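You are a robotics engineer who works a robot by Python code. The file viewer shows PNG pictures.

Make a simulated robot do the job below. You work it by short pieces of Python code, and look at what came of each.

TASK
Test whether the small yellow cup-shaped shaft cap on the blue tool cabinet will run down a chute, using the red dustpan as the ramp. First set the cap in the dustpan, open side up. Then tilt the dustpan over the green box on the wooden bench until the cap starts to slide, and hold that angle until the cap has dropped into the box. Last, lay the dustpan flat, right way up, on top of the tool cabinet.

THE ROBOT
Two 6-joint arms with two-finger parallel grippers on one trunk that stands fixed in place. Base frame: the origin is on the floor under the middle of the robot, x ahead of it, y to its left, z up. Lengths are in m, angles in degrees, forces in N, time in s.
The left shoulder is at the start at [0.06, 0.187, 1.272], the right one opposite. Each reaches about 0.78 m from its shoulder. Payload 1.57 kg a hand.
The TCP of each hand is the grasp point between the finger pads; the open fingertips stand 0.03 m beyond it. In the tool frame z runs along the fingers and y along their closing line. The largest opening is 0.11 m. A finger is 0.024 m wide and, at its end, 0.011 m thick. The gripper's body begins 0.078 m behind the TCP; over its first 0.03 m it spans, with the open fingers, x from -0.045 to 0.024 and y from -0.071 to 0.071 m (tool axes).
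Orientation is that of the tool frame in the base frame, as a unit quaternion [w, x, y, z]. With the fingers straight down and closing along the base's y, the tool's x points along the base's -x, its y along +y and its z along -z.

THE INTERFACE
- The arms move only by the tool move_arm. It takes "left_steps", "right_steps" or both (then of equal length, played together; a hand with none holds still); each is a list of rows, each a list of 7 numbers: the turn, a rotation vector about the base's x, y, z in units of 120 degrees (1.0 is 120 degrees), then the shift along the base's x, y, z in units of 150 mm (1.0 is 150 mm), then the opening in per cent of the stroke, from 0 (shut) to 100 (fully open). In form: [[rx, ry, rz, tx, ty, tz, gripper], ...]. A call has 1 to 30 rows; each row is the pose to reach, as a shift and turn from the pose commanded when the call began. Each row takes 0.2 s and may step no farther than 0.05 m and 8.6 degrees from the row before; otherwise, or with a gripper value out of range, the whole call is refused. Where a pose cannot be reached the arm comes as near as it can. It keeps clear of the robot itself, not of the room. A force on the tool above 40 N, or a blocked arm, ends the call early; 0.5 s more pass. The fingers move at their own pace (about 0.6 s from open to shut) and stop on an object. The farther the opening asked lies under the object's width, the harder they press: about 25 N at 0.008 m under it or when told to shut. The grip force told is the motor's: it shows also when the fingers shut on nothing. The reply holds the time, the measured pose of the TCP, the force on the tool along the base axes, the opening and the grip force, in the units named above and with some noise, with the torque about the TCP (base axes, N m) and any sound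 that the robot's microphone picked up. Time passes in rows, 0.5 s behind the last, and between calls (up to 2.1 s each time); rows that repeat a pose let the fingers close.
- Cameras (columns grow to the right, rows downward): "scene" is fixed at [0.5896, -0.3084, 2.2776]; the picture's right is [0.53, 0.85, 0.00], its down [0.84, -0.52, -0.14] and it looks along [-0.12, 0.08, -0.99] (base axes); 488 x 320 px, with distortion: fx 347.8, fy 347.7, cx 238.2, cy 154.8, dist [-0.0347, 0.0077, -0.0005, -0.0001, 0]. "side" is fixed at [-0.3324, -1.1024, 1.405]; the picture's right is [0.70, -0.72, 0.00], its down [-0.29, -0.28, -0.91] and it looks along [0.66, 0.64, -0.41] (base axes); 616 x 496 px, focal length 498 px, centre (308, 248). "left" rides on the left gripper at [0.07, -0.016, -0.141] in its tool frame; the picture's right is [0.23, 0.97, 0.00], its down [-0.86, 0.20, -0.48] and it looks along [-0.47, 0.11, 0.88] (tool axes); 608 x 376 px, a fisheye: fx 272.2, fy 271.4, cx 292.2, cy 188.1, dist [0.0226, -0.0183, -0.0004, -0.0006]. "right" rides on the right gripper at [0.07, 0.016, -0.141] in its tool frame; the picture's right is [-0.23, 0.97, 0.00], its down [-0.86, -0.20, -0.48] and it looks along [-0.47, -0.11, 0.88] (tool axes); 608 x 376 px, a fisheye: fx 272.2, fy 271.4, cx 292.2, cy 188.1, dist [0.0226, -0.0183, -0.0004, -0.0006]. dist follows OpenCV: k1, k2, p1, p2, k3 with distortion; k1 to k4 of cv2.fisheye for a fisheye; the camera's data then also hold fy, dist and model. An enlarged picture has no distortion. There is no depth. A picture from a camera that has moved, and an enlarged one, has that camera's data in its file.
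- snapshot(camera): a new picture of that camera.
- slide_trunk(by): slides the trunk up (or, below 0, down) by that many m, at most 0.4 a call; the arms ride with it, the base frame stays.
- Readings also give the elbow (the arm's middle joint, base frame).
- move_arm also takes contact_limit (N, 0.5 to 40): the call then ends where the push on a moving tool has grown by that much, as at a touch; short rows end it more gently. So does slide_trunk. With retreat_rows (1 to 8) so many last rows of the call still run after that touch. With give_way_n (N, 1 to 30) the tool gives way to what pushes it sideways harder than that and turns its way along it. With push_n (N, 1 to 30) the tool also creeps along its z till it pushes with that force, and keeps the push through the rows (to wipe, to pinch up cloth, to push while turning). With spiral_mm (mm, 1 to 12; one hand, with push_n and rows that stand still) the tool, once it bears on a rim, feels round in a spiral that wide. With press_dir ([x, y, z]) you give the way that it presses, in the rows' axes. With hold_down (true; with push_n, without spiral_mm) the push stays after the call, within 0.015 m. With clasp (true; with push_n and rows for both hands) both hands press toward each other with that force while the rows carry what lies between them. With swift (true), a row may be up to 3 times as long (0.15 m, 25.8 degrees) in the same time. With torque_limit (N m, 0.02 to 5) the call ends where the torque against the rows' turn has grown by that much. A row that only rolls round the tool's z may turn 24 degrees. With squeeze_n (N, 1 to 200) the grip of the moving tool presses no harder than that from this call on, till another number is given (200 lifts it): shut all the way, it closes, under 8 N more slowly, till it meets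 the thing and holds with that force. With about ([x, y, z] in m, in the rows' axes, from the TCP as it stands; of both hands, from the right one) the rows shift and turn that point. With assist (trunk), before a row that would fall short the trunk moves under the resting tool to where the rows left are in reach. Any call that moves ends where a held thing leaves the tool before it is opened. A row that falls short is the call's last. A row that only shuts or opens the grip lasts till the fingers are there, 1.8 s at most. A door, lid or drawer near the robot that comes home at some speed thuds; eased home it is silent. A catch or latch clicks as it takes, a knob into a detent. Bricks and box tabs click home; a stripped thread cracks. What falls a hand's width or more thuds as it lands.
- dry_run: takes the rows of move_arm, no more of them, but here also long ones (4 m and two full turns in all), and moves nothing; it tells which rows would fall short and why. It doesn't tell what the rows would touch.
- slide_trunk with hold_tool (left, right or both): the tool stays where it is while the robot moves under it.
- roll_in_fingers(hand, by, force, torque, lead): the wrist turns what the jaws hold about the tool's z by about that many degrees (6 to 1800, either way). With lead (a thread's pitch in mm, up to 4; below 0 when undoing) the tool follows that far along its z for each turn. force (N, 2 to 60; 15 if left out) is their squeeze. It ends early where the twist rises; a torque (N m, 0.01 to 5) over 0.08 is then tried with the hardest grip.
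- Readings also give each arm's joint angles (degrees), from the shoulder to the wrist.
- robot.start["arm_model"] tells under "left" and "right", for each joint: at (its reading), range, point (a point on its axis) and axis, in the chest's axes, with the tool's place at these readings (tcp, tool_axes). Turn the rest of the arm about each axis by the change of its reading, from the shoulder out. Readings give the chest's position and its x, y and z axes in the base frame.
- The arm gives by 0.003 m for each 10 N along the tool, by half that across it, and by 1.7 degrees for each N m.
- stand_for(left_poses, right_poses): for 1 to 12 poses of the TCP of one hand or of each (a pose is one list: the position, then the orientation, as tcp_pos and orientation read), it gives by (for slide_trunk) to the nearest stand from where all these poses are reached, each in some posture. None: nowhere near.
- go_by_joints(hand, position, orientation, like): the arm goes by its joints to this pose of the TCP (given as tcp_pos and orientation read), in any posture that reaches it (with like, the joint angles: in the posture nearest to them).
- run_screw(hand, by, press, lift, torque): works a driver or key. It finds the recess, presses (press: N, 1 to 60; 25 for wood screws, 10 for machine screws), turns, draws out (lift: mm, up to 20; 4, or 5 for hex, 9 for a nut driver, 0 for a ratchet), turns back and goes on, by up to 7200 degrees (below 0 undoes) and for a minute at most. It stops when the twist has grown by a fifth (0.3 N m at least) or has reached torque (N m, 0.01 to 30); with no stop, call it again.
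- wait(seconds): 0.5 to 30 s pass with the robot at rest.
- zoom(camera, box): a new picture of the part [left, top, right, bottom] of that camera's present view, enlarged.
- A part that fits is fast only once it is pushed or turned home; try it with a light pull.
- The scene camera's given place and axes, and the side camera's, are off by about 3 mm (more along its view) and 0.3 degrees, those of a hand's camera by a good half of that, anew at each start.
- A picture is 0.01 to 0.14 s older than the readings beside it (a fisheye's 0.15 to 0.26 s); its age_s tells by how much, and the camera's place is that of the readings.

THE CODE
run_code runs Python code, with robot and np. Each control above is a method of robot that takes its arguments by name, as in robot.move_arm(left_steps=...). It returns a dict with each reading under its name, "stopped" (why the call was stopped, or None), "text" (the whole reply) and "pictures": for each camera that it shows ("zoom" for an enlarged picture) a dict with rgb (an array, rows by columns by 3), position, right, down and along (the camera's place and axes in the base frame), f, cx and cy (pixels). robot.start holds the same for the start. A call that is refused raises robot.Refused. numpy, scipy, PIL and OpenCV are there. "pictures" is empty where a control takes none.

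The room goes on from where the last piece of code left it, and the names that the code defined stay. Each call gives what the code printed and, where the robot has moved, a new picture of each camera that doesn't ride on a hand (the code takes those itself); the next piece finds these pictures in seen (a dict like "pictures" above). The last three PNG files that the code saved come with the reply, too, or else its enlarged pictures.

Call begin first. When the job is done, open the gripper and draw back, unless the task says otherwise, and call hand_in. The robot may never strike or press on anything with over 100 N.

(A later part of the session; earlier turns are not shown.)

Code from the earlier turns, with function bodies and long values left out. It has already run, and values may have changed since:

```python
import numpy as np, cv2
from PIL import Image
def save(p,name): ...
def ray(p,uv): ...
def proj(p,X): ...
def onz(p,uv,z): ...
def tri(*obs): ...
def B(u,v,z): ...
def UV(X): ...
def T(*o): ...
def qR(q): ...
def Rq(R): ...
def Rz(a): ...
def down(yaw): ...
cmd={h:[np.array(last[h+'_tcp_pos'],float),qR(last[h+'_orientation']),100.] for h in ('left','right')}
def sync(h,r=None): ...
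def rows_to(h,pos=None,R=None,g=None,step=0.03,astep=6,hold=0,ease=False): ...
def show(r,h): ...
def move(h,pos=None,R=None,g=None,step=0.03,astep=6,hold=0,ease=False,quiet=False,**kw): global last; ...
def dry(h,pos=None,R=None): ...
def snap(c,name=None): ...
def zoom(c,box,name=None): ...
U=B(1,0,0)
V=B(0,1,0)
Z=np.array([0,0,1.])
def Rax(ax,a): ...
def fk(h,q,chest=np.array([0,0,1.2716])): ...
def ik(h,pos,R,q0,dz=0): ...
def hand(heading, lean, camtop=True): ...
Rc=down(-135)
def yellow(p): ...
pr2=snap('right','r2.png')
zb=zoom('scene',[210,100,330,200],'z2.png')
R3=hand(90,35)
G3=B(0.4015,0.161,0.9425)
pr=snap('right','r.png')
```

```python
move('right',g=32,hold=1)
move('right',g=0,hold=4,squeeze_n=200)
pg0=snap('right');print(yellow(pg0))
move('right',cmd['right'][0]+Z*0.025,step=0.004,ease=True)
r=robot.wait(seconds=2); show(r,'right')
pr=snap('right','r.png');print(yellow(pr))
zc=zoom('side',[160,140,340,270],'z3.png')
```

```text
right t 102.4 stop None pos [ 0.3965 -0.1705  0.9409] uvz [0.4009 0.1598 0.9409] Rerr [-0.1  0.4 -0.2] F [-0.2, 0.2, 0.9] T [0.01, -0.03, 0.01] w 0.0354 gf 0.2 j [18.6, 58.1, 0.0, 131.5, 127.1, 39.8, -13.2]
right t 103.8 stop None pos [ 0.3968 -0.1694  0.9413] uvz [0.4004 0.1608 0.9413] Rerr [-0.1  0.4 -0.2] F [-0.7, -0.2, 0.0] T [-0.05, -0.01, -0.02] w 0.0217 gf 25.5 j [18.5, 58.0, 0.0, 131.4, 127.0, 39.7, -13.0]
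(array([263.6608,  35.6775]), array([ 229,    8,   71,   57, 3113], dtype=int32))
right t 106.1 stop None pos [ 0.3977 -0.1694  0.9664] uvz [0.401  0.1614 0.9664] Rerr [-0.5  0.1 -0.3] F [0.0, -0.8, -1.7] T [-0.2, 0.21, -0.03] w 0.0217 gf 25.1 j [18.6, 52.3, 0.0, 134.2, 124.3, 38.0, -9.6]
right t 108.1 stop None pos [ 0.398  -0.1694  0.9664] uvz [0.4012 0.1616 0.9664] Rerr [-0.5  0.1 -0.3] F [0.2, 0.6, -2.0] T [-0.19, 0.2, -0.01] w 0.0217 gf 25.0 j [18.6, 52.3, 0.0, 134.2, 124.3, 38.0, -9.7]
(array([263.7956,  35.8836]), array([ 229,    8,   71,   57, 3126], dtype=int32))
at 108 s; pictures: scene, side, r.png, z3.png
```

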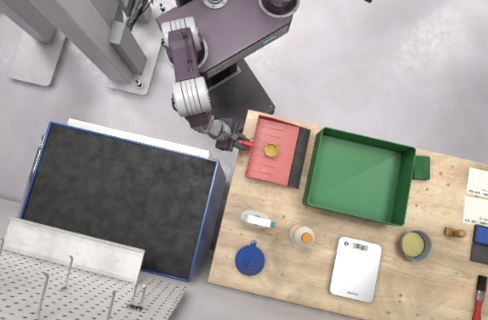

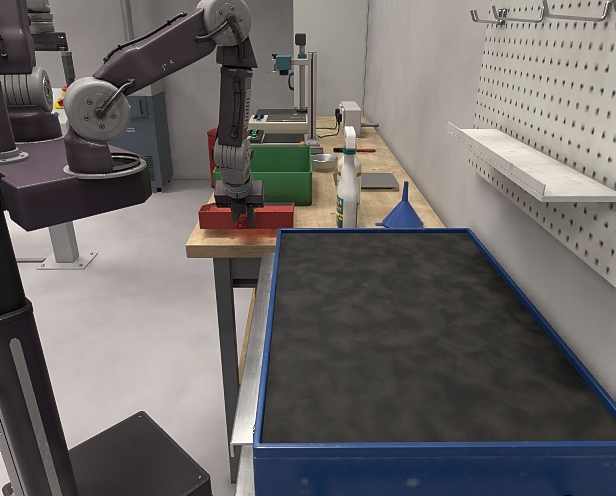

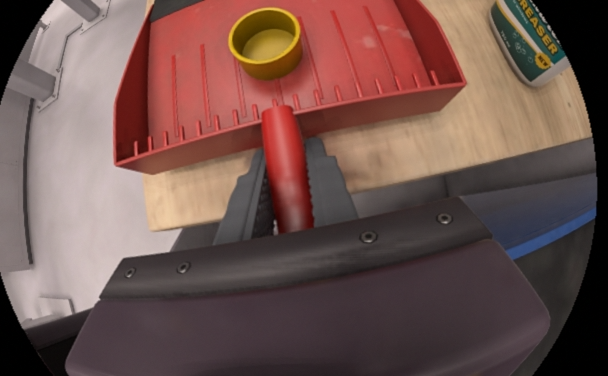

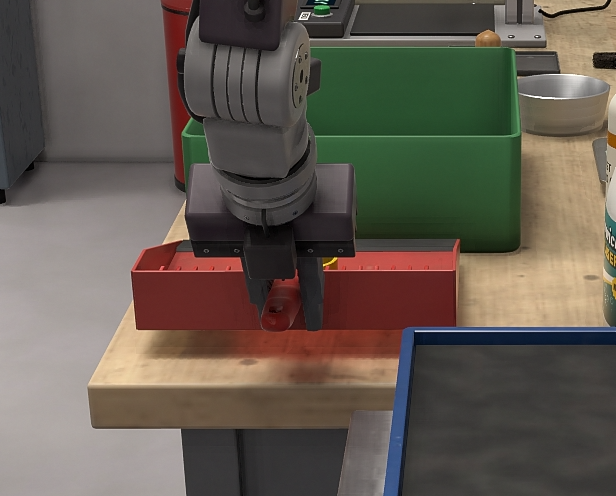

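```python
r=robot.slide_trunk(by=0.12); last=r
cmd['right'][0]=cmd['right'][0]+Z*0.12; cmd['left'][0]=cmd['left'][0]+Z*0.12
show(r,'right'); print(r['chest position'])
def capc(p):
    a=p['rgb'].astype(float)
    m=((a[...,1]-a[...,2]>22)&(a[...,1]>0.6*a[...,0])&(a[...,0]>a[...,1])&(a[...,2]<0.55*a[...,0])).astype(np.uint8)
    m[130:]=0;m[:,:180]=0;m[:,360:]=0
    cs,_=cv2.findContours(m,cv2.RETR_EXTERNAL,cv2.CHAIN_APPROX_NONE)
    if not cs: return None
    c=cv2.convexHull(max(cs,key=cv2.contourArea));M=cv2.moments(c)
    if M['m00']<200: return None
    return np.array([M['m10']/M['m00'],M['m01']/M['m00'],M['m00']])
pr=snap('right','r.png');print(capc(pg0),capc(pr))
def tiltpose(lip,th):
    t=np.radians(th)
    return lip-V*(0.2525*np.cos(t)-0.044*np.sin(t))+Z*(0.2525*np.sin(t)+0.044*np.cos(t)),hand(90,35-th)
LIP=B(0.425,0.58,1.025)
q=last['right_joint angles']
for th in (0,10,20,25,30,33,35):
    p,R=tiltpose(LIP,th);q,e=ik('right',p,R,q,0.12);print(th,UV(p),q,e)
```

```text
right t 110.2 stop None pos [ 0.397  -0.1706  1.0859] uvz [0.4014 0.1601 1.0859] Rerr [-0.5  0.1 -0.3] F [-0.3, 0.2, -3.1] T [-0.21, 0.24, 0.01] w 0.0217 gf 24.7 j [18.5, 52.3, 0.0, 134.3, 124.5, 38.1, -9.8]
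[0.0001, 0.0008, 1.3918]
[ 263.3279   35.2502 3176.    ] [ 263.4322   35.4846 3198.    ]
0 [0.425  0.3275 1.069 ] [ -3.  62.   0. 101. 113.  25.  29.] 0.0
10 [0.425  0.339  1.1122] [-7. 55.  0. 94. 55. 19. 92.] 0.0
20 [0.425  0.3578 1.1527] [-12.  54.   0.  78.  14.  36. 136.] 0.0
25 [0.425  0.3698 1.1716] [-14.  57.   0.  66.   7.  49. 145.] 0.0
30 [0.425  0.3833 1.1894] [-16.  63.   0.  48.   3.  65. 150.] 0.0
33 [0.425  0.3922 1.1994] [-17.  72.   0.  27.   1.  79. 152.] 0.0
35 [0.425  0.3984 1.2059] [-18.  77.   0.  14.   0.  86. 153.] 0.039
at 110 s; pictures: scene, side, r.png
```

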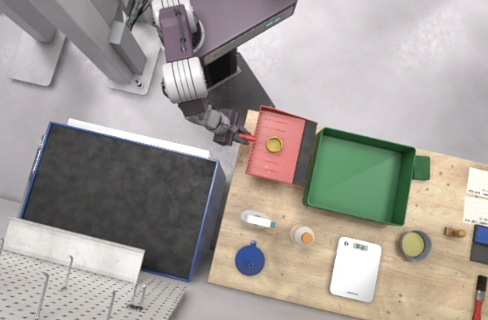

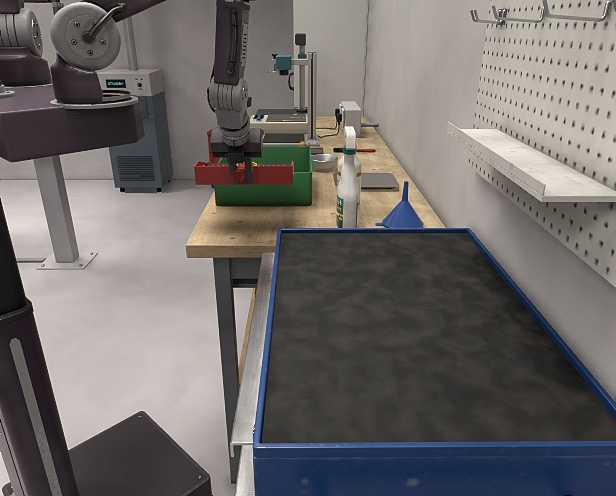

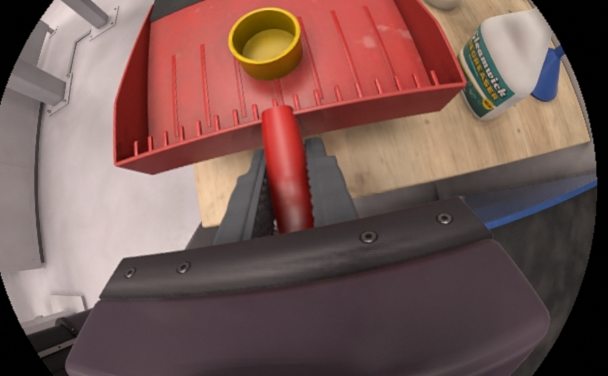

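```python
p,R=tiltpose(LIP,0)
move('right',p+Z*0.008,R,ease=True,step=0.012)
pr=snap('right','r.png');print(capc(pr))
zb=zoom('scene',[260,110,420,235],'z2.png')
zc=zoom('side',[180,110,360,240],'z3.png')
```

```text
right t 115.6 stop None pos [ 0.5306 -0.0691  1.0776] uvz [0.4241 0.3263 1.0776] Rerr [ 0.2  0.1 -0.2] F [-0.2, -0.1, -2.3] T [-0.23, 0.19, 0.02] w 0.0217 gf 25.0 j [-3.0, 59.9, 0.0, 102.6, 112.7, 24.6, 29.1]
[ 264.1824   40.6534 3784.5   ]
at 116 s; pictures: scene, side, r.png, z2.png, z3.png
```

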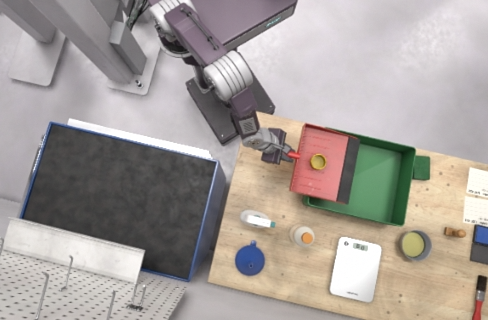

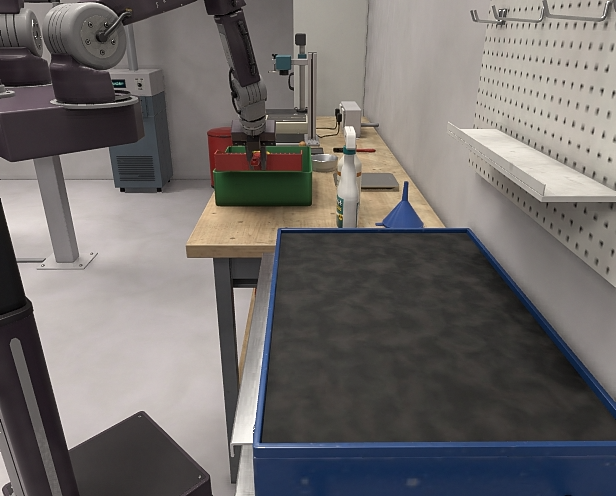

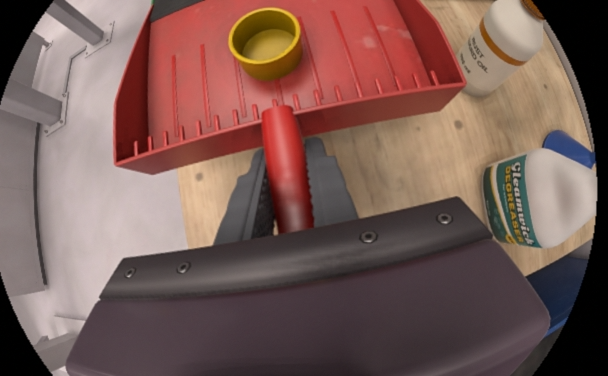

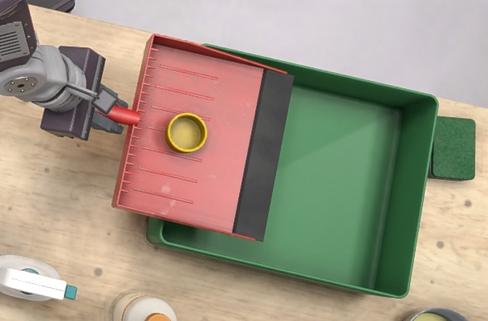

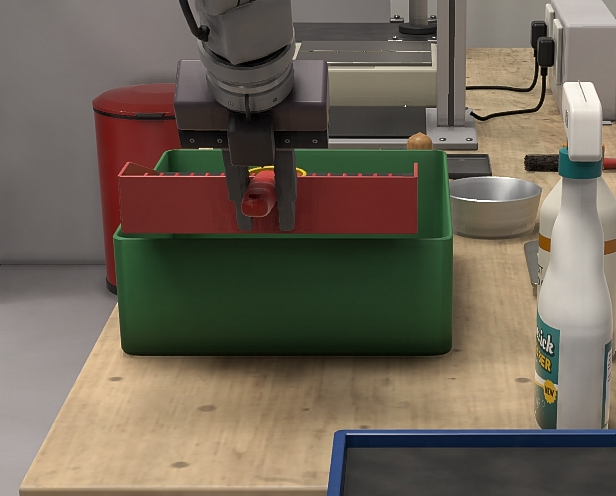

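```python
def feat(p):
    a=cv2.GaussianBlur(p['rgb'].astype(np.float32),(0,0),1.0)
    return (a[...,1]-a[...,2])/(a[...,0]+12)
ref=feat(pr); TPL=ref[14:84,224:308].copy()
def track(p):
    f=feat(p)[0:110,200:330]
    m=cv2.matchTemplate(f,TPL,cv2.TM_CCOEFF_NORMED)
    _,s,_,(x,y)=cv2.minMaxLoc(m)
    def sub(a,b,c): 
        d=a-2*b+c; return 0.5*(a-c)/d if d<0 else 0
    dx=sub(*m[y,x-1:x+2]) if 0<x<m.shape[1]-1 else 0
    dy=sub(*m[y-1:y+2,x]) if 0<y<m.shape[0]-1 else 0
    return round(float(x+dx-24),2),round(float(y+dy-14),2),round(s,3)
print(track(pg0),track(pr))
def meas_tilt(r):
    a=qR(r['right_orientation']).apply([0,0,1]); return 35.3-np.degrees(np.arctan2(a@V,-a[2]))
TH=0;log=[]
def step_to(th):
    global TH
    lip=LIP+Z*(0.008-0.001*min(th,14))
    p,R=tiltpose(lip,th)
    r=move('right',p,R,step=0.002,astep=0.25,quiet=True);TH=th
    pp=snap('right');t=track(pp);log.append((r['clock'],th,t))
    print(r['clock'],th,round(meas_tilt(r),1),t,r['stopped'])
    return pp,t
for th in np.arange(1,8.1,1):
    pp,t=step_to(th)
    if t[1]<-1.5 or t[2]<0.85 or last['stopped']: print('moved');break
save(pp,'r.png')
```

```text
(-0.2, -0.41, 0.994) (0.0, 0.01, 1.0)
116.8 1.0 1.6 (-0.0, 0.05, 1.0) None
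118.1 2.0 2.2 (0.0, 0.05, 1.0) None
119.5 3.0 3.3 (-0.01, 0.04, 0.999) None
120.5 4.0 4.6 (0.02, 0.11, 0.998) None
121.6 5.0 5.7 (0.06, 0.09, 0.998) None
123.1 6.0 6.1 (0.08, 0.07, 0.998) None
124.3 7.0 7.4 (0.11, 0.03, 0.997) None
125.6 8.0 8.4 (0.12, -0.1, 0.997) None
at 126 s; pictures: scene, side, r.png
```

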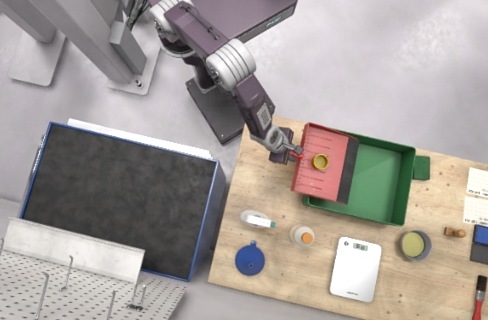

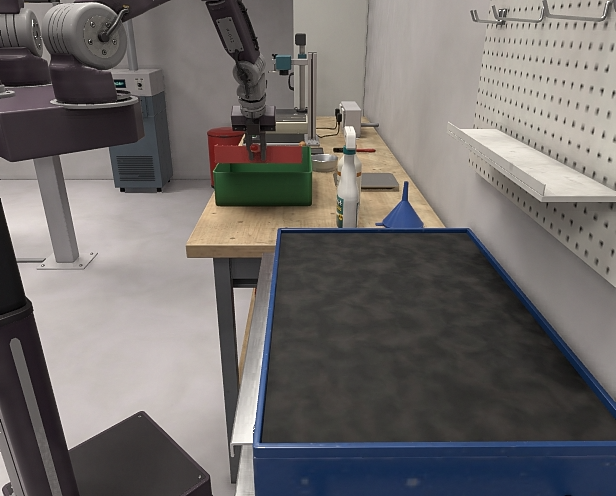

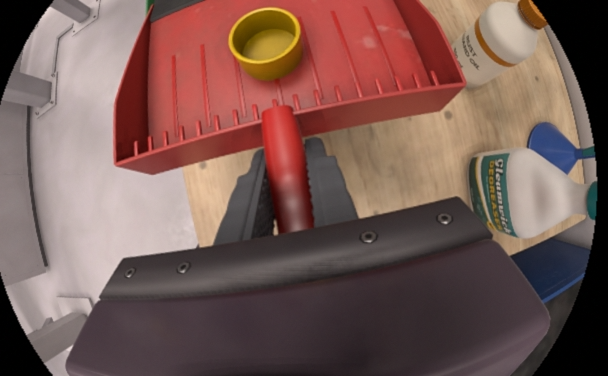

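```python
moved=False
for th in np.arange(8.5,20.1,0.5):
    pp,t=step_to(th)
    if not(t[1]<-1.5 or t[2]<0.85):
        last=robot.wait(seconds=0.5); pp=snap('right'); t=track(pp)
    if t[1]<-1.5 or t[2]<0.85 or last['stopped']: print('moved',th,t);moved=True;break
save(pp,'r.png')
if moved:
    for i in range(4):
        last=robot.wait(seconds=0.5); pp=snap('right'); print(last['clock'],round(meas_tilt(last),1),track(pp),[l for l in last['text'].splitlines() if 'sound' in l.lower() or 'thud' in l.lower()])
    save(pp,'r2.png')
zb=zoom('scene',[260,110,420,235],'z2.png')
```

```text
126.5 8.5 8.8 (0.12, -0.22, 0.996) None
127.8 9.0 9.5 (0.13, -0.33, 0.995) None
129.2 9.5 9.9 (0.12, -0.41, 0.995) None
130.9 10.0 10.4 (0.11, -0.51, 0.994) None
132.0 10.5 11.1 (0.11, -0.53, 0.994) None
133.3 11.0 11.5 (0.11, -0.7, 0.994) None
134.7 11.5 12.1 (0.08, -0.8, 0.994) None
136.1 12.0 12.7 (0.06, -0.99, 0.994) None
137.5 12.5 12.7 (0.03, -1.14, 0.993) None
138.9 13.0 13.2 (0.03, -1.29, 0.993) None
140.1 13.5 13.7 (-0.04, -1.5, 0.991) None
141.4 14.0 14.2 (-0.1, -1.76, 0.991) None
moved 14.0 (-0.1, -1.76, 0.991)
141.9 14.2 (-0.09, -1.76, 0.991) []
142.4 14.2 (-0.09, -1.77, 0.992) []
142.9 14.2 (-0.1, -1.78, 0.992) []
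143.4 14.2 (-0.09, -1.76, 0.992) []
at 143 s; pictures: scene, side, r.png, r2.png, z2.png
```

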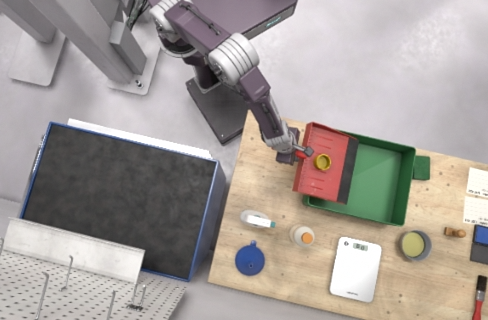

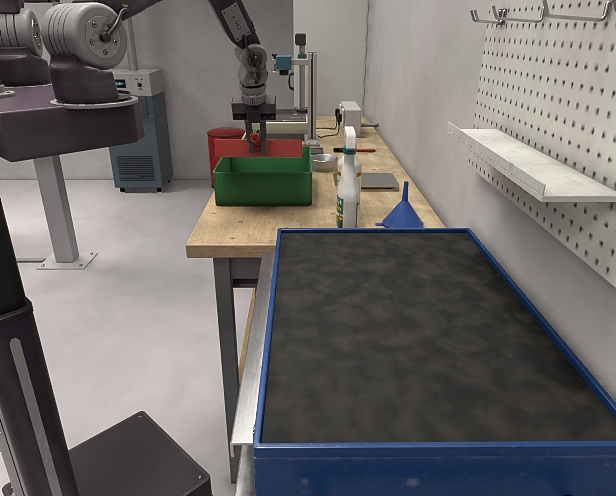

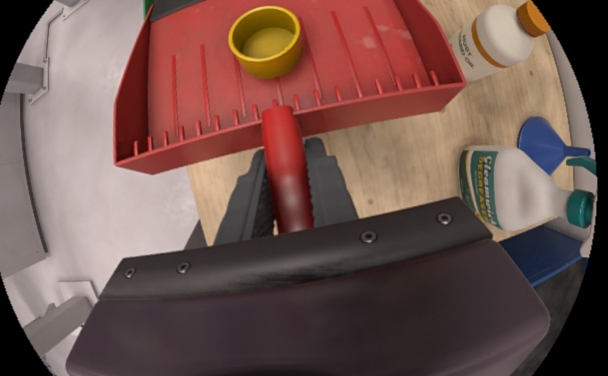

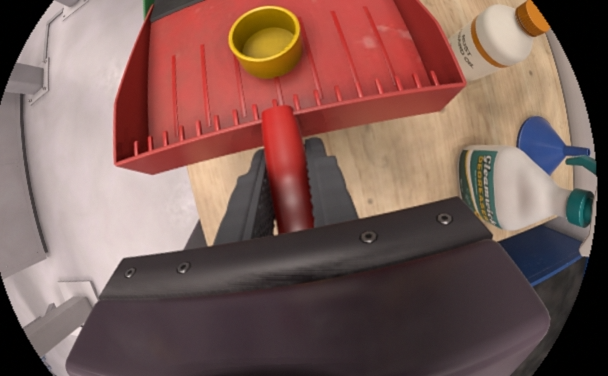

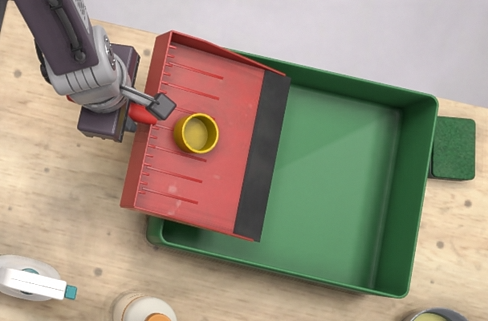

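```python
def sounds(r): return [l for l in r['text'].splitlines() if any(k in l.lower() for k in ('sound','thud','heard','microphone'))]
def creep(th0,th1):
    global last
    tp=track(snap('right'))
    for th in np.arange(th0,th1+.01,0.5):
        pp,t=step_to(th)
        if sounds(last): print(sounds(last))
        big=t[1]-tp[1]<-3 or t[2]<0.85
        t2=t
        if not big:
            last=robot.wait(seconds=0.5); pp=snap('right'); t2=track(pp)
        if big or t2[1]-t[1]<-0.6 or t2[2]<0.85 or last['stopped']:
            print('moving at',th,t,t2);save(pp,'r.png');return True
        tp=t2
    save(pp,'r.png');return False
moved=creep(14.5,22)
if moved:
    ims=[]
    for i in range(6):
        last=robot.wait(seconds=0.5); zz=zoom('scene',[280,120,400,220]); ims.append(zz['rgb']); print(last['clock'],round(meas_tilt(last),1),sounds(last))
    Image.fromarray(np.vstack([np.hstack(ims[:3]),np.hstack(ims[3:])])).save('seq.png')
zb=zoom('scene',[260,110,420,235],'z2.png')
```

```text
144.1 14.5 14.9 (-0.17, -2.05, 0.991) None
145.5 15.0 15.2 (-0.22, -2.34, 0.989) None
146.9 15.5 15.7 (-0.31, -2.76, 0.989) None
148.0 16.0 16.4 (-0.31, -2.76, 0.989) None
149.3 16.5 16.9 (-0.43, -3.25, 0.988) None
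moving at 16.5 (-0.43, -3.25, 0.988) (-1.68, -9.15, 0.98)
150.3 16.8 []
150.8 16.8 []
151.3 16.9 []
151.9 16.9 []
152.4 16.9 []
152.9 16.9 []
at 153 s; pictures: scene, side, r.png, seq.png, z2.png
```

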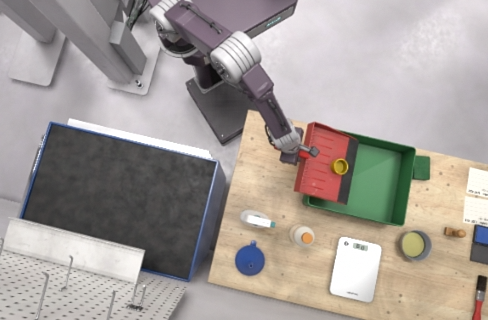

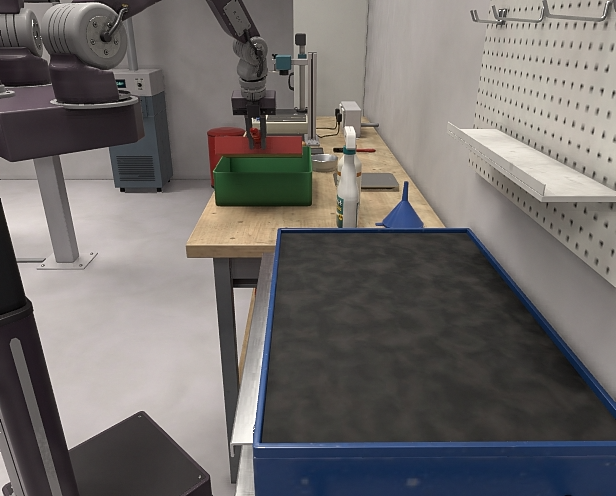

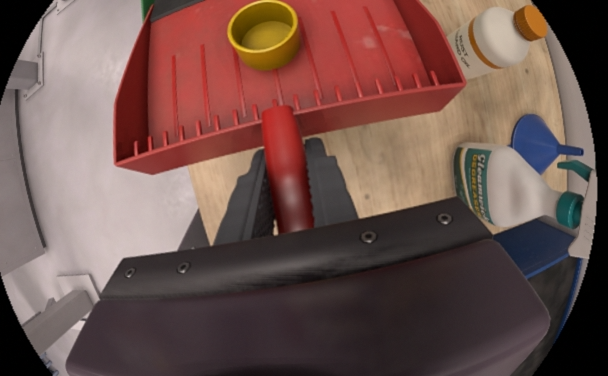

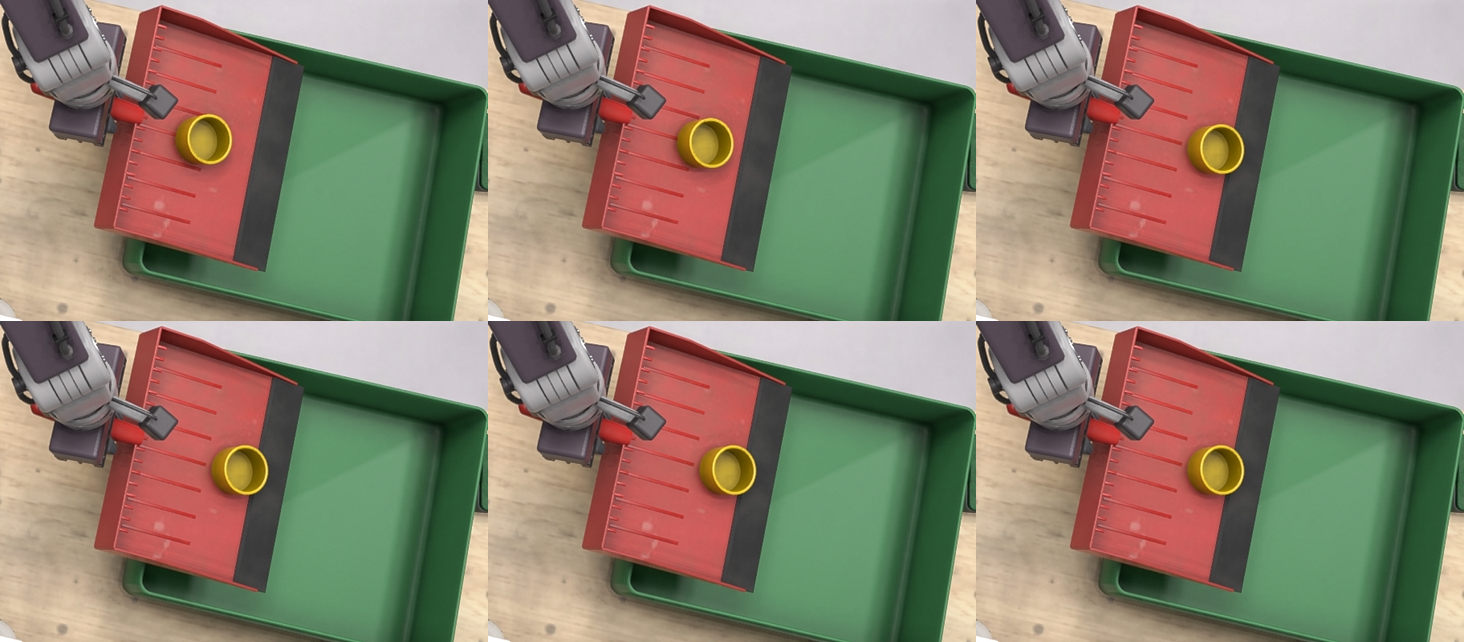

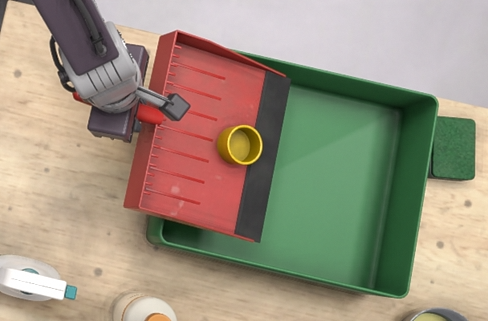

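```python
za=zoom('scene',[318,147,368,187],'z1.png')
last=robot.wait(seconds=6); show(last,'right'); print(meas_tilt(last))
zb=zoom('scene',[318,147,368,187],'z2.png')
print(yellow(za),yellow(zb))
pr=snap('right','r.png')
```

```text
right t 158.9 stop None pos [ 0.5476 -0.0528  1.1318] uvz [0.4245 0.3499 1.1318] Rerr [-0.4 -0.1 -0.4] F [0.0, -0.5, -3.2] T [-0.17, 0.22, -0.04] w 0.0217 gf 25.6 j [-10.6, 53.7, 0.0, 86.3, 23.2, 26.2, 126.3]
17.006264926321936
(array([215.3549, 155.0878]), array([  142,    95,   142,   124, 13561], dtype=int32)) (array([215.3005, 155.0765]), array([  142,    95,   142,   124, 13547], dtype=int32))
at 159 s; pictures: scene, side, z1.png, z2.png, r.png
```

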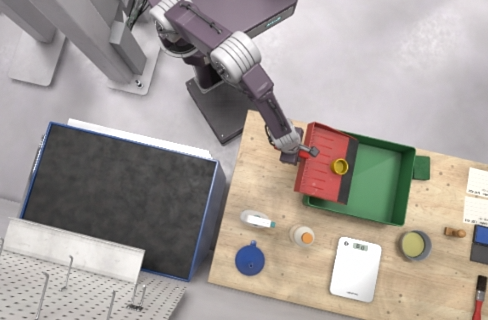

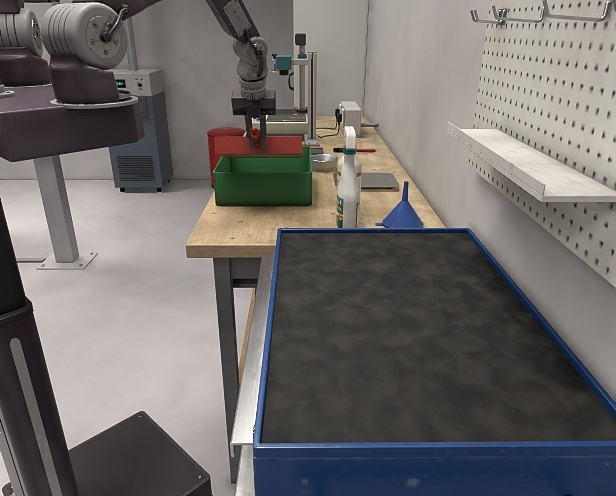

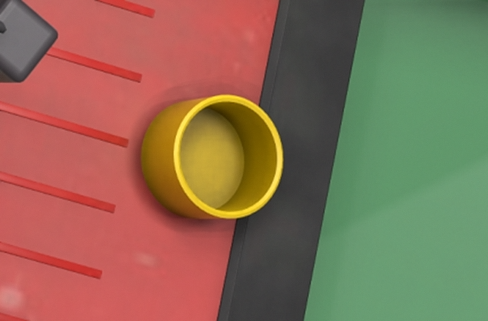

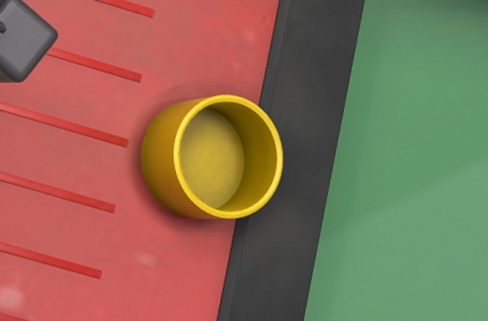

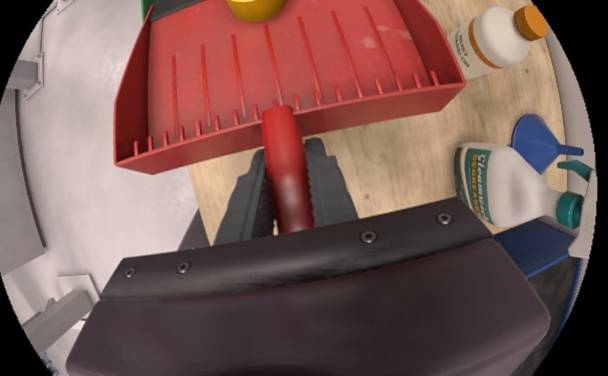

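```python
def caprel():
    zz=zoom('scene',[310,137,380,197]); y=yellow(zz)
    return zz,y
zz,y0=caprel();print(y0)
for th in (17,17.5,18,18.5):
    lip=LIP+Z*(0.008-0.014)
    p,R=tiltpose(lip,th); move('right',p,R,step=0.002,astep=0.25,quiet=True);TH=th
    last=robot.wait(seconds=1.5)
    zz,y=caprel();print(last['clock'],th,round(meas_tilt(last),1),y,sounds(last))
    if y is None or np.linalg.norm(y[0]-y0[0])>6: print('moving');break
    y0=y
save(zz,'z1.png')
```

```text
(array([213.687 , 156.8448]), array([ 165,  117,   95,   83, 6063], dtype=int32))
161.3 17 17.2 (array([216.2536, 155.5631]), array([ 167,  115,   96,   84, 6089], dtype=int32)) []
163.3 17.5 17.8 (array([215.7857, 155.442 ]), array([ 167,  115,   95,   84, 6093], dtype=int32)) []
165.7 18 18.3 (array([216.5836, 154.6171]), array([ 168,  114,   95,   84, 6109], dtype=int32)) []
167.8 18.5 18.9 (array([217.6457, 155.2381]), array([ 169,  115,   95,   84, 6110], dtype=int32)) []
at 168 s; pictures: scene, side, z1.png
```

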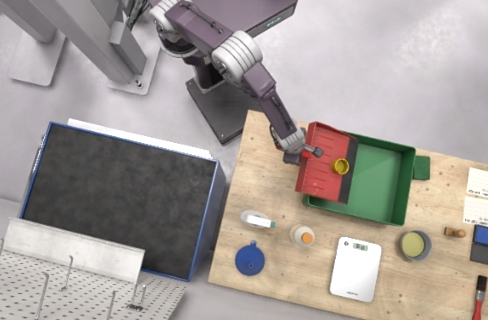

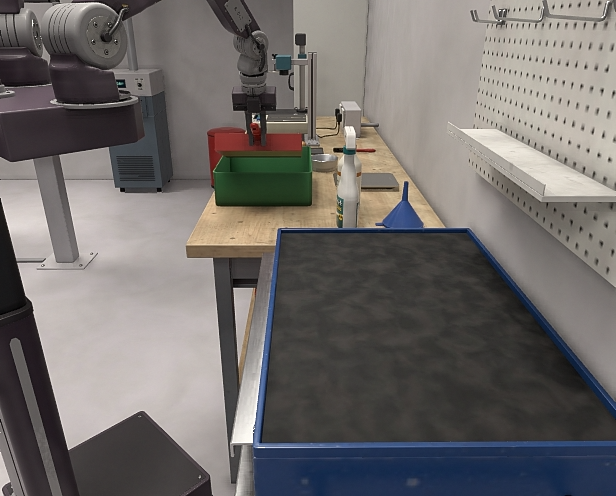

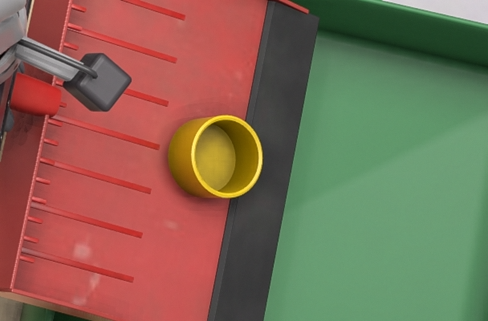

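```python
sync('left')
RL=Rax(V,-60)*down(-45)
print(UV(RL.apply([0,0,1])),UV(RL.apply([1,0,0])))
PL=B(0.22,0.56,1.18)
print(ik('left',PL,RL,last['left_joint angles'],0.12))
dry('left',PL,RL)
```

```text
[ 0.866  0.    -0.5  ] [-0.5    0.    -0.866]
(array([  30.,   58.,    0.,   97.,   89.,   57., -151.]), 0.0)
every row is in reach
at 168 s; pictures: scene, side
```

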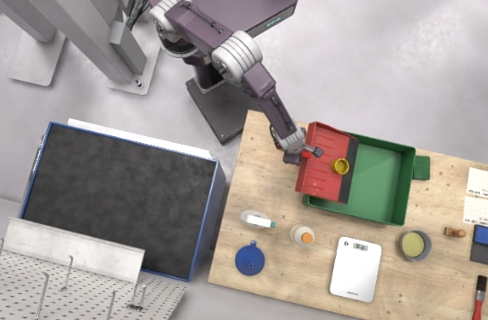

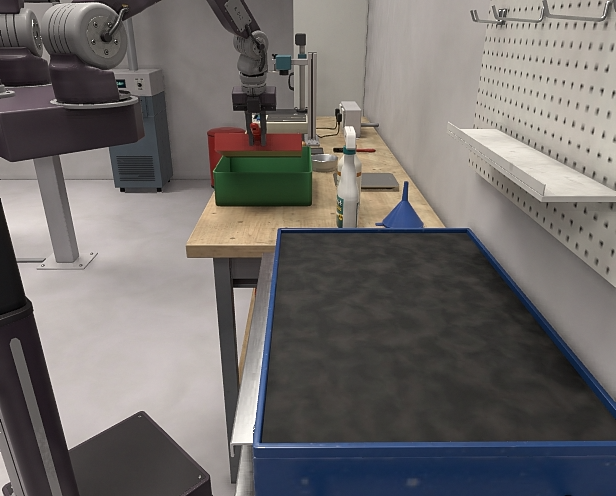

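```python
move('left',B(0.12,0.55,1.26),RL,ease=True,astep=5.5)
move('left',PL,RL,ease=True,step=0.015)
show(last,'right')
pl=snap('left','l.png')
c=proj(pl,[B(0.425,0.535,1.045)])[0];print(c)
zl=zoom('left',[c[0]-55,c[1]-34,c[0]+55,c[1]+34]);Image.fromarray(zl['rgb']).resize((1216,752),Image.LANCZOS).save('z1.png')
```

```text
left t 174.2 stop None pos [0.4724 0.3029 1.2611] uvz [0.1199 0.5482 1.2611] Rerr [-0.   0.1  0.2] F [-0.6, 0.0, 0.2] T [-0.02, 0.02, 0.01] w 0.11 gf 0.0 j [45.1, 41.4, 0.0, 108.3, 73.8, 64.3, -146.1]
left t 177.3 stop None pos [0.5502 0.2389 1.1792] uvz [0.2201 0.558  1.1792] Rerr [-0.   0.2  0. ] F [0.6, 0.4, -0.4] T [0.0, 0.0, 0.0] w 0.11 gf 0.0 j [30.4, 57.2, 0.0, 98.3, 89.5, 56.8, -151.5]
right t 177.3 stop None pos [ 0.5505 -0.0493  1.1407] uvz [0.4241 0.3544 1.1407] Rerr [-0.1  0.  -0. ] F [-0.7, 0.4, -3.1] T [-0.19, 0.22, -0.02] w 0.0217 gf 24.8 j [-11.4, 53.7, 0.0, 82.9, 17.7, 30.6, 132.2]
[279.5929  89.5376]
at 177 s; pictures: scene, side, l.png, z1.png
```

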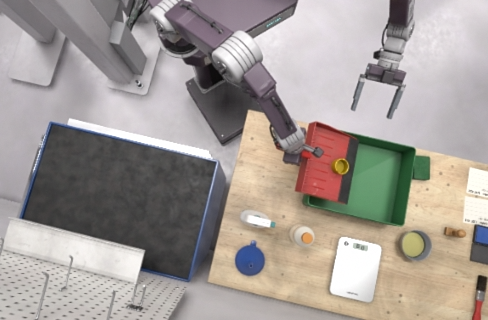

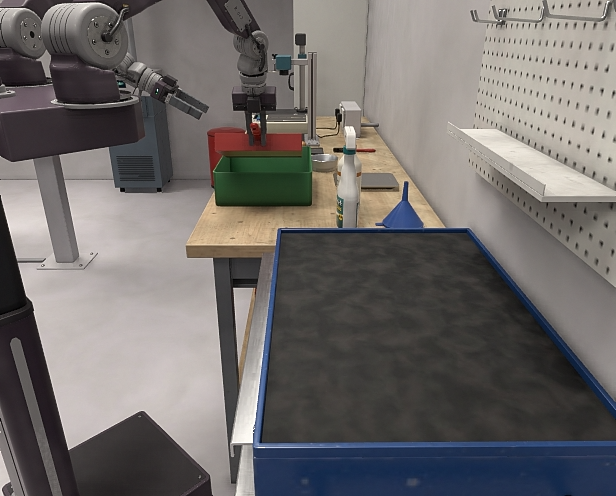

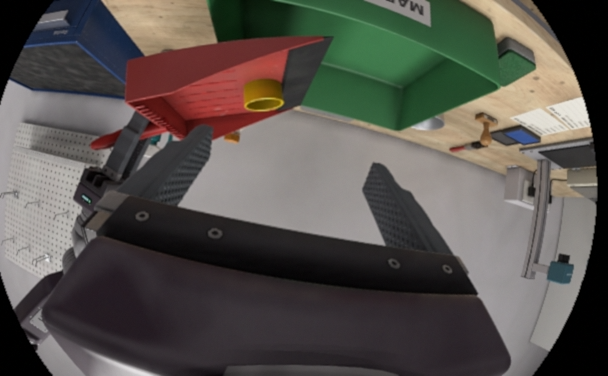

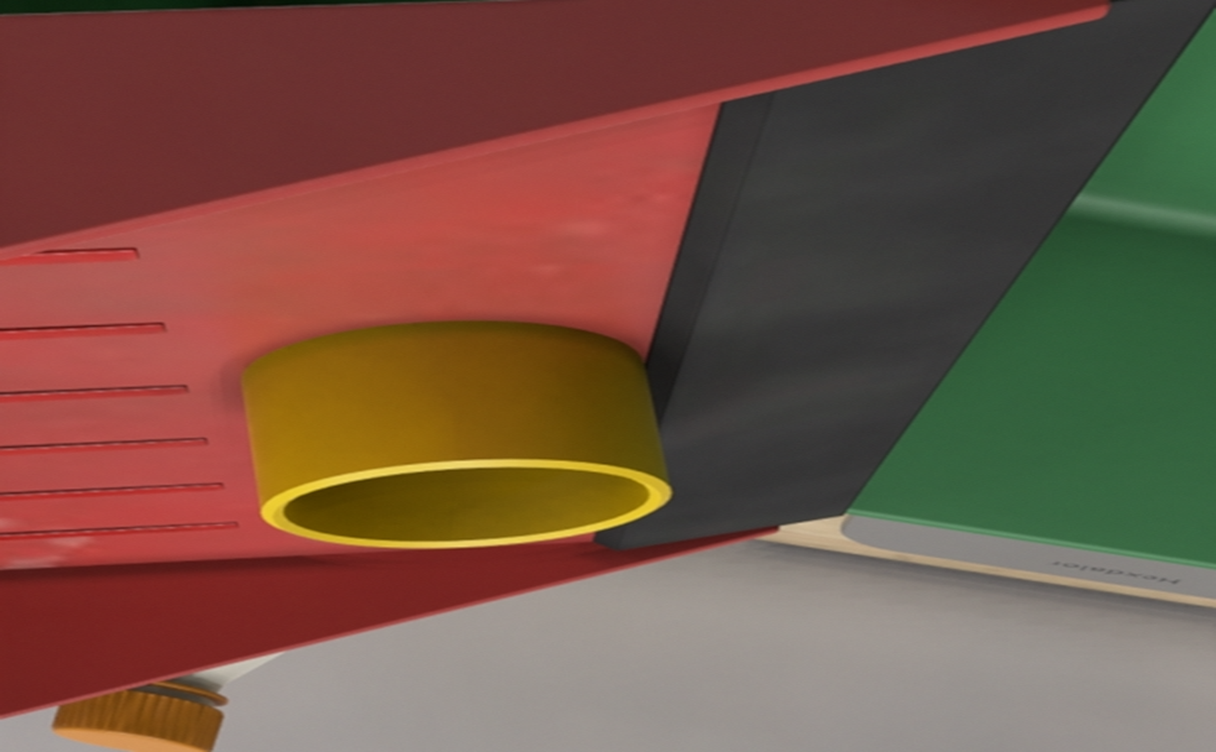

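```python
def onu(p,uv,u):
    o,d=ray(p,uv); return o+d*(u-o@U)/(d@U)
th=np.radians(18.9);fw=V*np.cos(th)-Z*np.sin(th);nn=V*np.sin(th)+Z*np.cos(th)
P=[onu(zl,(x/2,y/2),0.544) for x,y in [(0,571),(593,541),(623,549),(845,515)]]
for X in P: print(UV(X),(X-P[1])@fw,(X-P[1])@nn)
c=proj(pl,[P[1]])[0]
zf=zoom('left',[c[0]-25,c[1]-16,c[0]+25,c[1]+16]);Image.fromarray(zf['rgb'][::-1,::-1]).resize((1216,752),Image.LANCZOS).save('z2.png')
print(zf['f'],zf['rgb'].shape)
```

```text
[0.544  0.4255 1.0103] -0.10294528581020783 -0.002947159669146967
[0.544  0.5239 0.9798] 0.0 0.0
[0.544  0.5293 0.9799] 0.005128576260530097 0.0018389635922927351
[0.544  0.5667 0.964 ] 0.04565338794137233 -0.0010718303039423834
2268.1 (608, 608, 3)
at 177 s; pictures: z2.png
```

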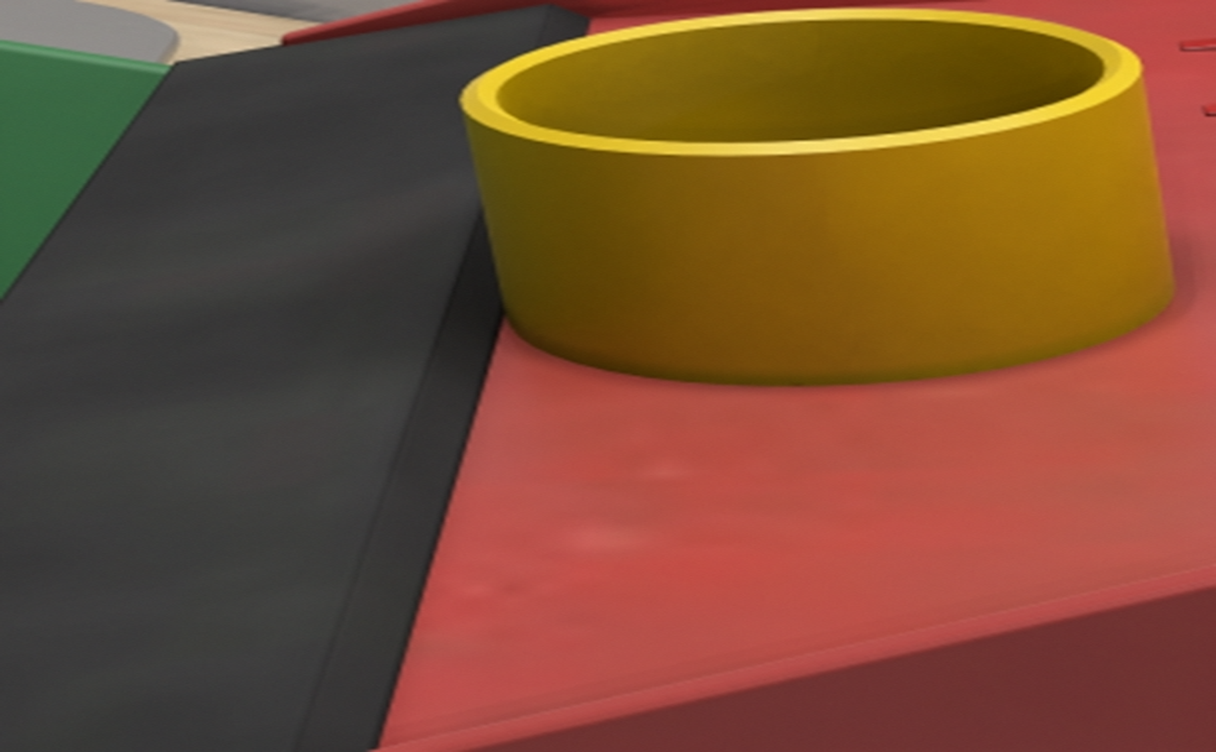

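```python
print(zl['rgb'].shape)
H,W=zl['rgb'].shape[:2]
P=[onu(zl,(x*W/1216,y*H/752),0.544) for x,y in [(0,571),(593,541),(623,549),(845,515)]]
for X in P: print(UV(X),round((X-P[1])@fw,4),round((X-P[1])@nn,4))
c=proj(pl,[P[1]])[0]
zf=zoom('left',[c[0]-25,c[1]-25,c[0]+25,c[1]+25],'z2.png')
```

```text
(608, 608, 3)
[0.544  0.438  1.0702] -0.103 -0.0012
[0.544  0.5358 1.038 ] 0.0 0.0
[0.544  0.5414 1.039 ] 0.005 0.0028
[0.544  0.5781 1.0201] 0.0459 -0.0033
at 177 s; pictures: z2.png
```

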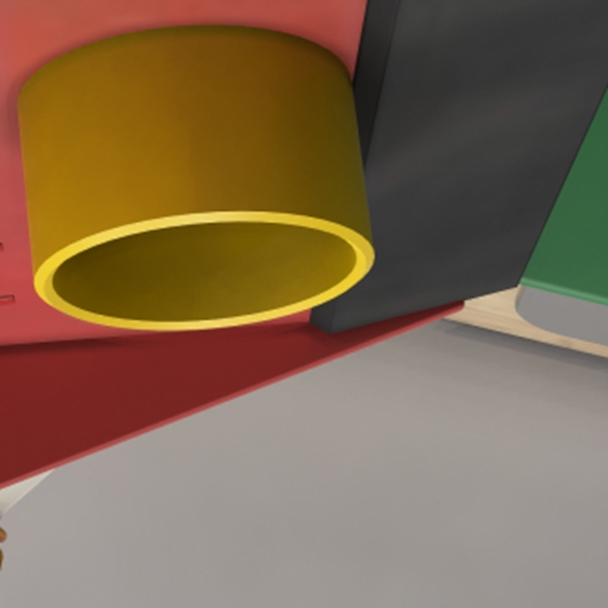

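```python
move('left',B(0.13,0.56,1.23),RL,ease=True,step=0.02)
for th in (12,6,0):
    p,R=tiltpose(LIP+Z*(0.008-0.001*min(th,14)),th); move('right',p,R,astep=1,ease=True,quiet=True)
TH=0
move('right',B(0.4015,0.161,1.0875),R3,ease=True,step=0.012)
zb=zoom('scene',[230,95,350,215],'z2.png')
```

```text
left t 179.5 stop None pos [0.4858 0.3036 1.2324] uvz [0.1288 0.5582 1.2324] Rerr [0.1 0.1 0.1] F [0.4, 0.3, -0.4] T [-0.02, 0.03, -0.03] w 0.11 gf 0.1 j [43.7, 47.4, 0.0, 104.6, 76.0, 63.0, -148.3]
right t 191.9 stop None pos [ 0.3958 -0.1689  1.0882] uvz [0.3993 0.1604 1.0882] Rerr [-0.1  0.3 -0.1] F [-1.1, -0.1, -2.9] T [-0.21, 0.23, 0.0] w 0.0217 gf 25.2 j [18.7, 51.9, 0.0, 134.4, 123.7, 37.9, -9.0]
at 192 s; pictures: scene, side, z2.png
```

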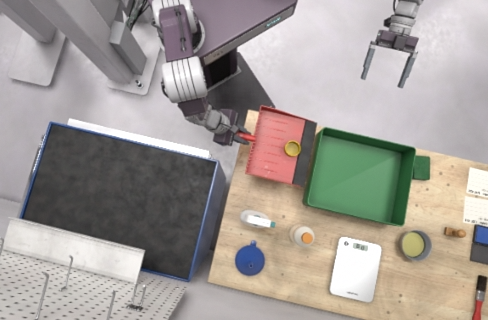

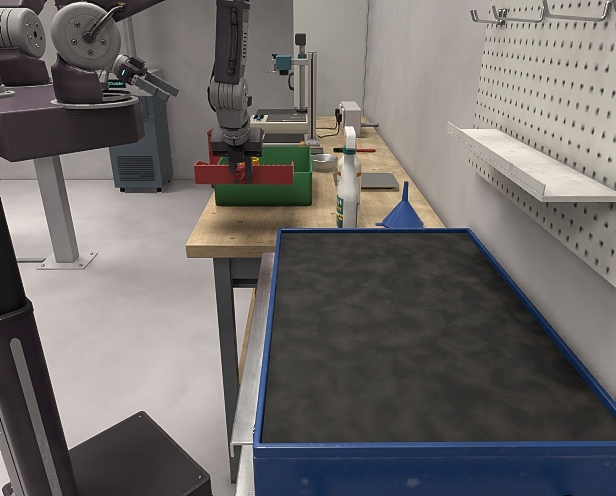

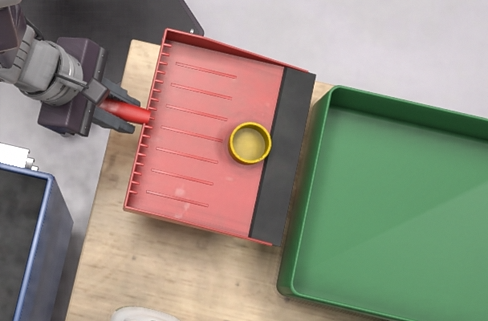

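```python
r=robot.slide_trunk(by=-0.12); last=r
cmd['right'][0]=cmd['right'][0]-Z*0.12; cmd['left'][0]=cmd['left'][0]-Z*0.12
show(r,'right')
move('right',G3-Z*0.004,R3,step=0.002,contact_limit=3)
r=robot.wait(seconds=1); show(r,'right')
assert r['right_tcp_pos'][2]<0.948
cmd['right'][1]=R3
move('right',g=65,hold=3)
move('right',G3+Z*0.07-V*0.01,R3,step=0.008,contact_limit=4)
assert not last['stopped']
move('right',B(0.40,0.15,1.08),hand(90,15),g=80,ease=True,astep=3,step=0.015)
zb=zoom('scene',[210,100,330,200],'z2.png')
move('right',B(0.402,0.338,1.02),Rc,ease=True)
pr=snap('right','r.png')
```

```text
right t 193.9 stop None pos [ 0.3962 -0.1706  0.9686] uvz [0.4008 0.1595 0.9686] Rerr [0.1 0.1 0. ] F [-0.2, -0.4, -3.5] T [-0.2, 0.2, 0.0] w 0.0217 gf 24.8 j [19.0, 52.2, 0.0, 134.6, 124.1, 38.6, -9.9]
right t 197.6 stop stopped in row 15 (right hand): the force on the tool changed by as much as was asked; the commanded pose now lies on the row's line, as far along as the tool got pos [ 0.3966 -0.1705  0.9419] uvz [0.401  0.1599 0.9419] Rerr [0. 0. 0.] F [0.1, 0.6, -1.7] T [0.04, 0.03, -0.01] w 0.0217 gf 24.7 j [19.5, 58.6, 0.0, 131.9, 127.1, 41.3, -14.5]
right t 198.6 stop None pos [ 0.3964 -0.1702  0.9423] uvz [0.4006 0.1599 0.9423] Rerr [-0.1  0.1  0.1] F [-0.6, -0.6, -0.3] T [0.06, -0.25, -0.12] w 0.0217 gf 25.7 j [19.3, 58.5, 0.0, 132.0, 127.3, 41.2, -14.4]
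right t 200.8 stop None pos [ 0.3975 -0.1703  0.9401] uvz [0.4015 0.1607 0.9401] Rerr [-0.3 -0.1 -0.3] F [0.3, 0.0, 0.1] T [0.03, 0.0, 0.0] w 0.0709 gf 0.0 j [18.7, 58.3, 0.0, 131.9, 127.9, 40.3, -14.3]
right t 204.1 stop None pos [ 0.3911 -0.1762  1.0124] uvz [0.4011 0.152  1.0124] Rerr [-0.2 -0.1 -0.2] F [0.3, 0.0, -0.1] T [0.0, -0.04, 0.0] w 0.0709 gf 0.0 j [20.7, 41.7, 0.0, 138.7, 115.3, 35.1, -0.9]
right t 206.7 stop None pos [ 0.3892 -0.1764  1.079 ] uvz [0.3999 0.1505 1.079 ] Rerr [ 0.2 -0.2 -0.1] F [-0.2, -0.6, 0.3] T [0.02, 0.02, -0.03] w 0.0882 gf 0.1 j [6.8, 22.9, 0.0, 130.2, 35.3, 20.9, 95.9]
right t 209.4 stop None pos [ 0.5238 -0.043   1.019 ] uvz [0.4008 0.34   1.019 ] Rerr [-0.2 -0.1 -0.2] F [0.2, -1.1, 0.2] T [0.02, 0.01, 0.01] w 0.0882 gf 0.0 j [-17.2, 59.6, 0.0, 67.8, -0.2, 52.6, 152.5]
at 209 s; pictures: scene, side, z2.png, r.png
```

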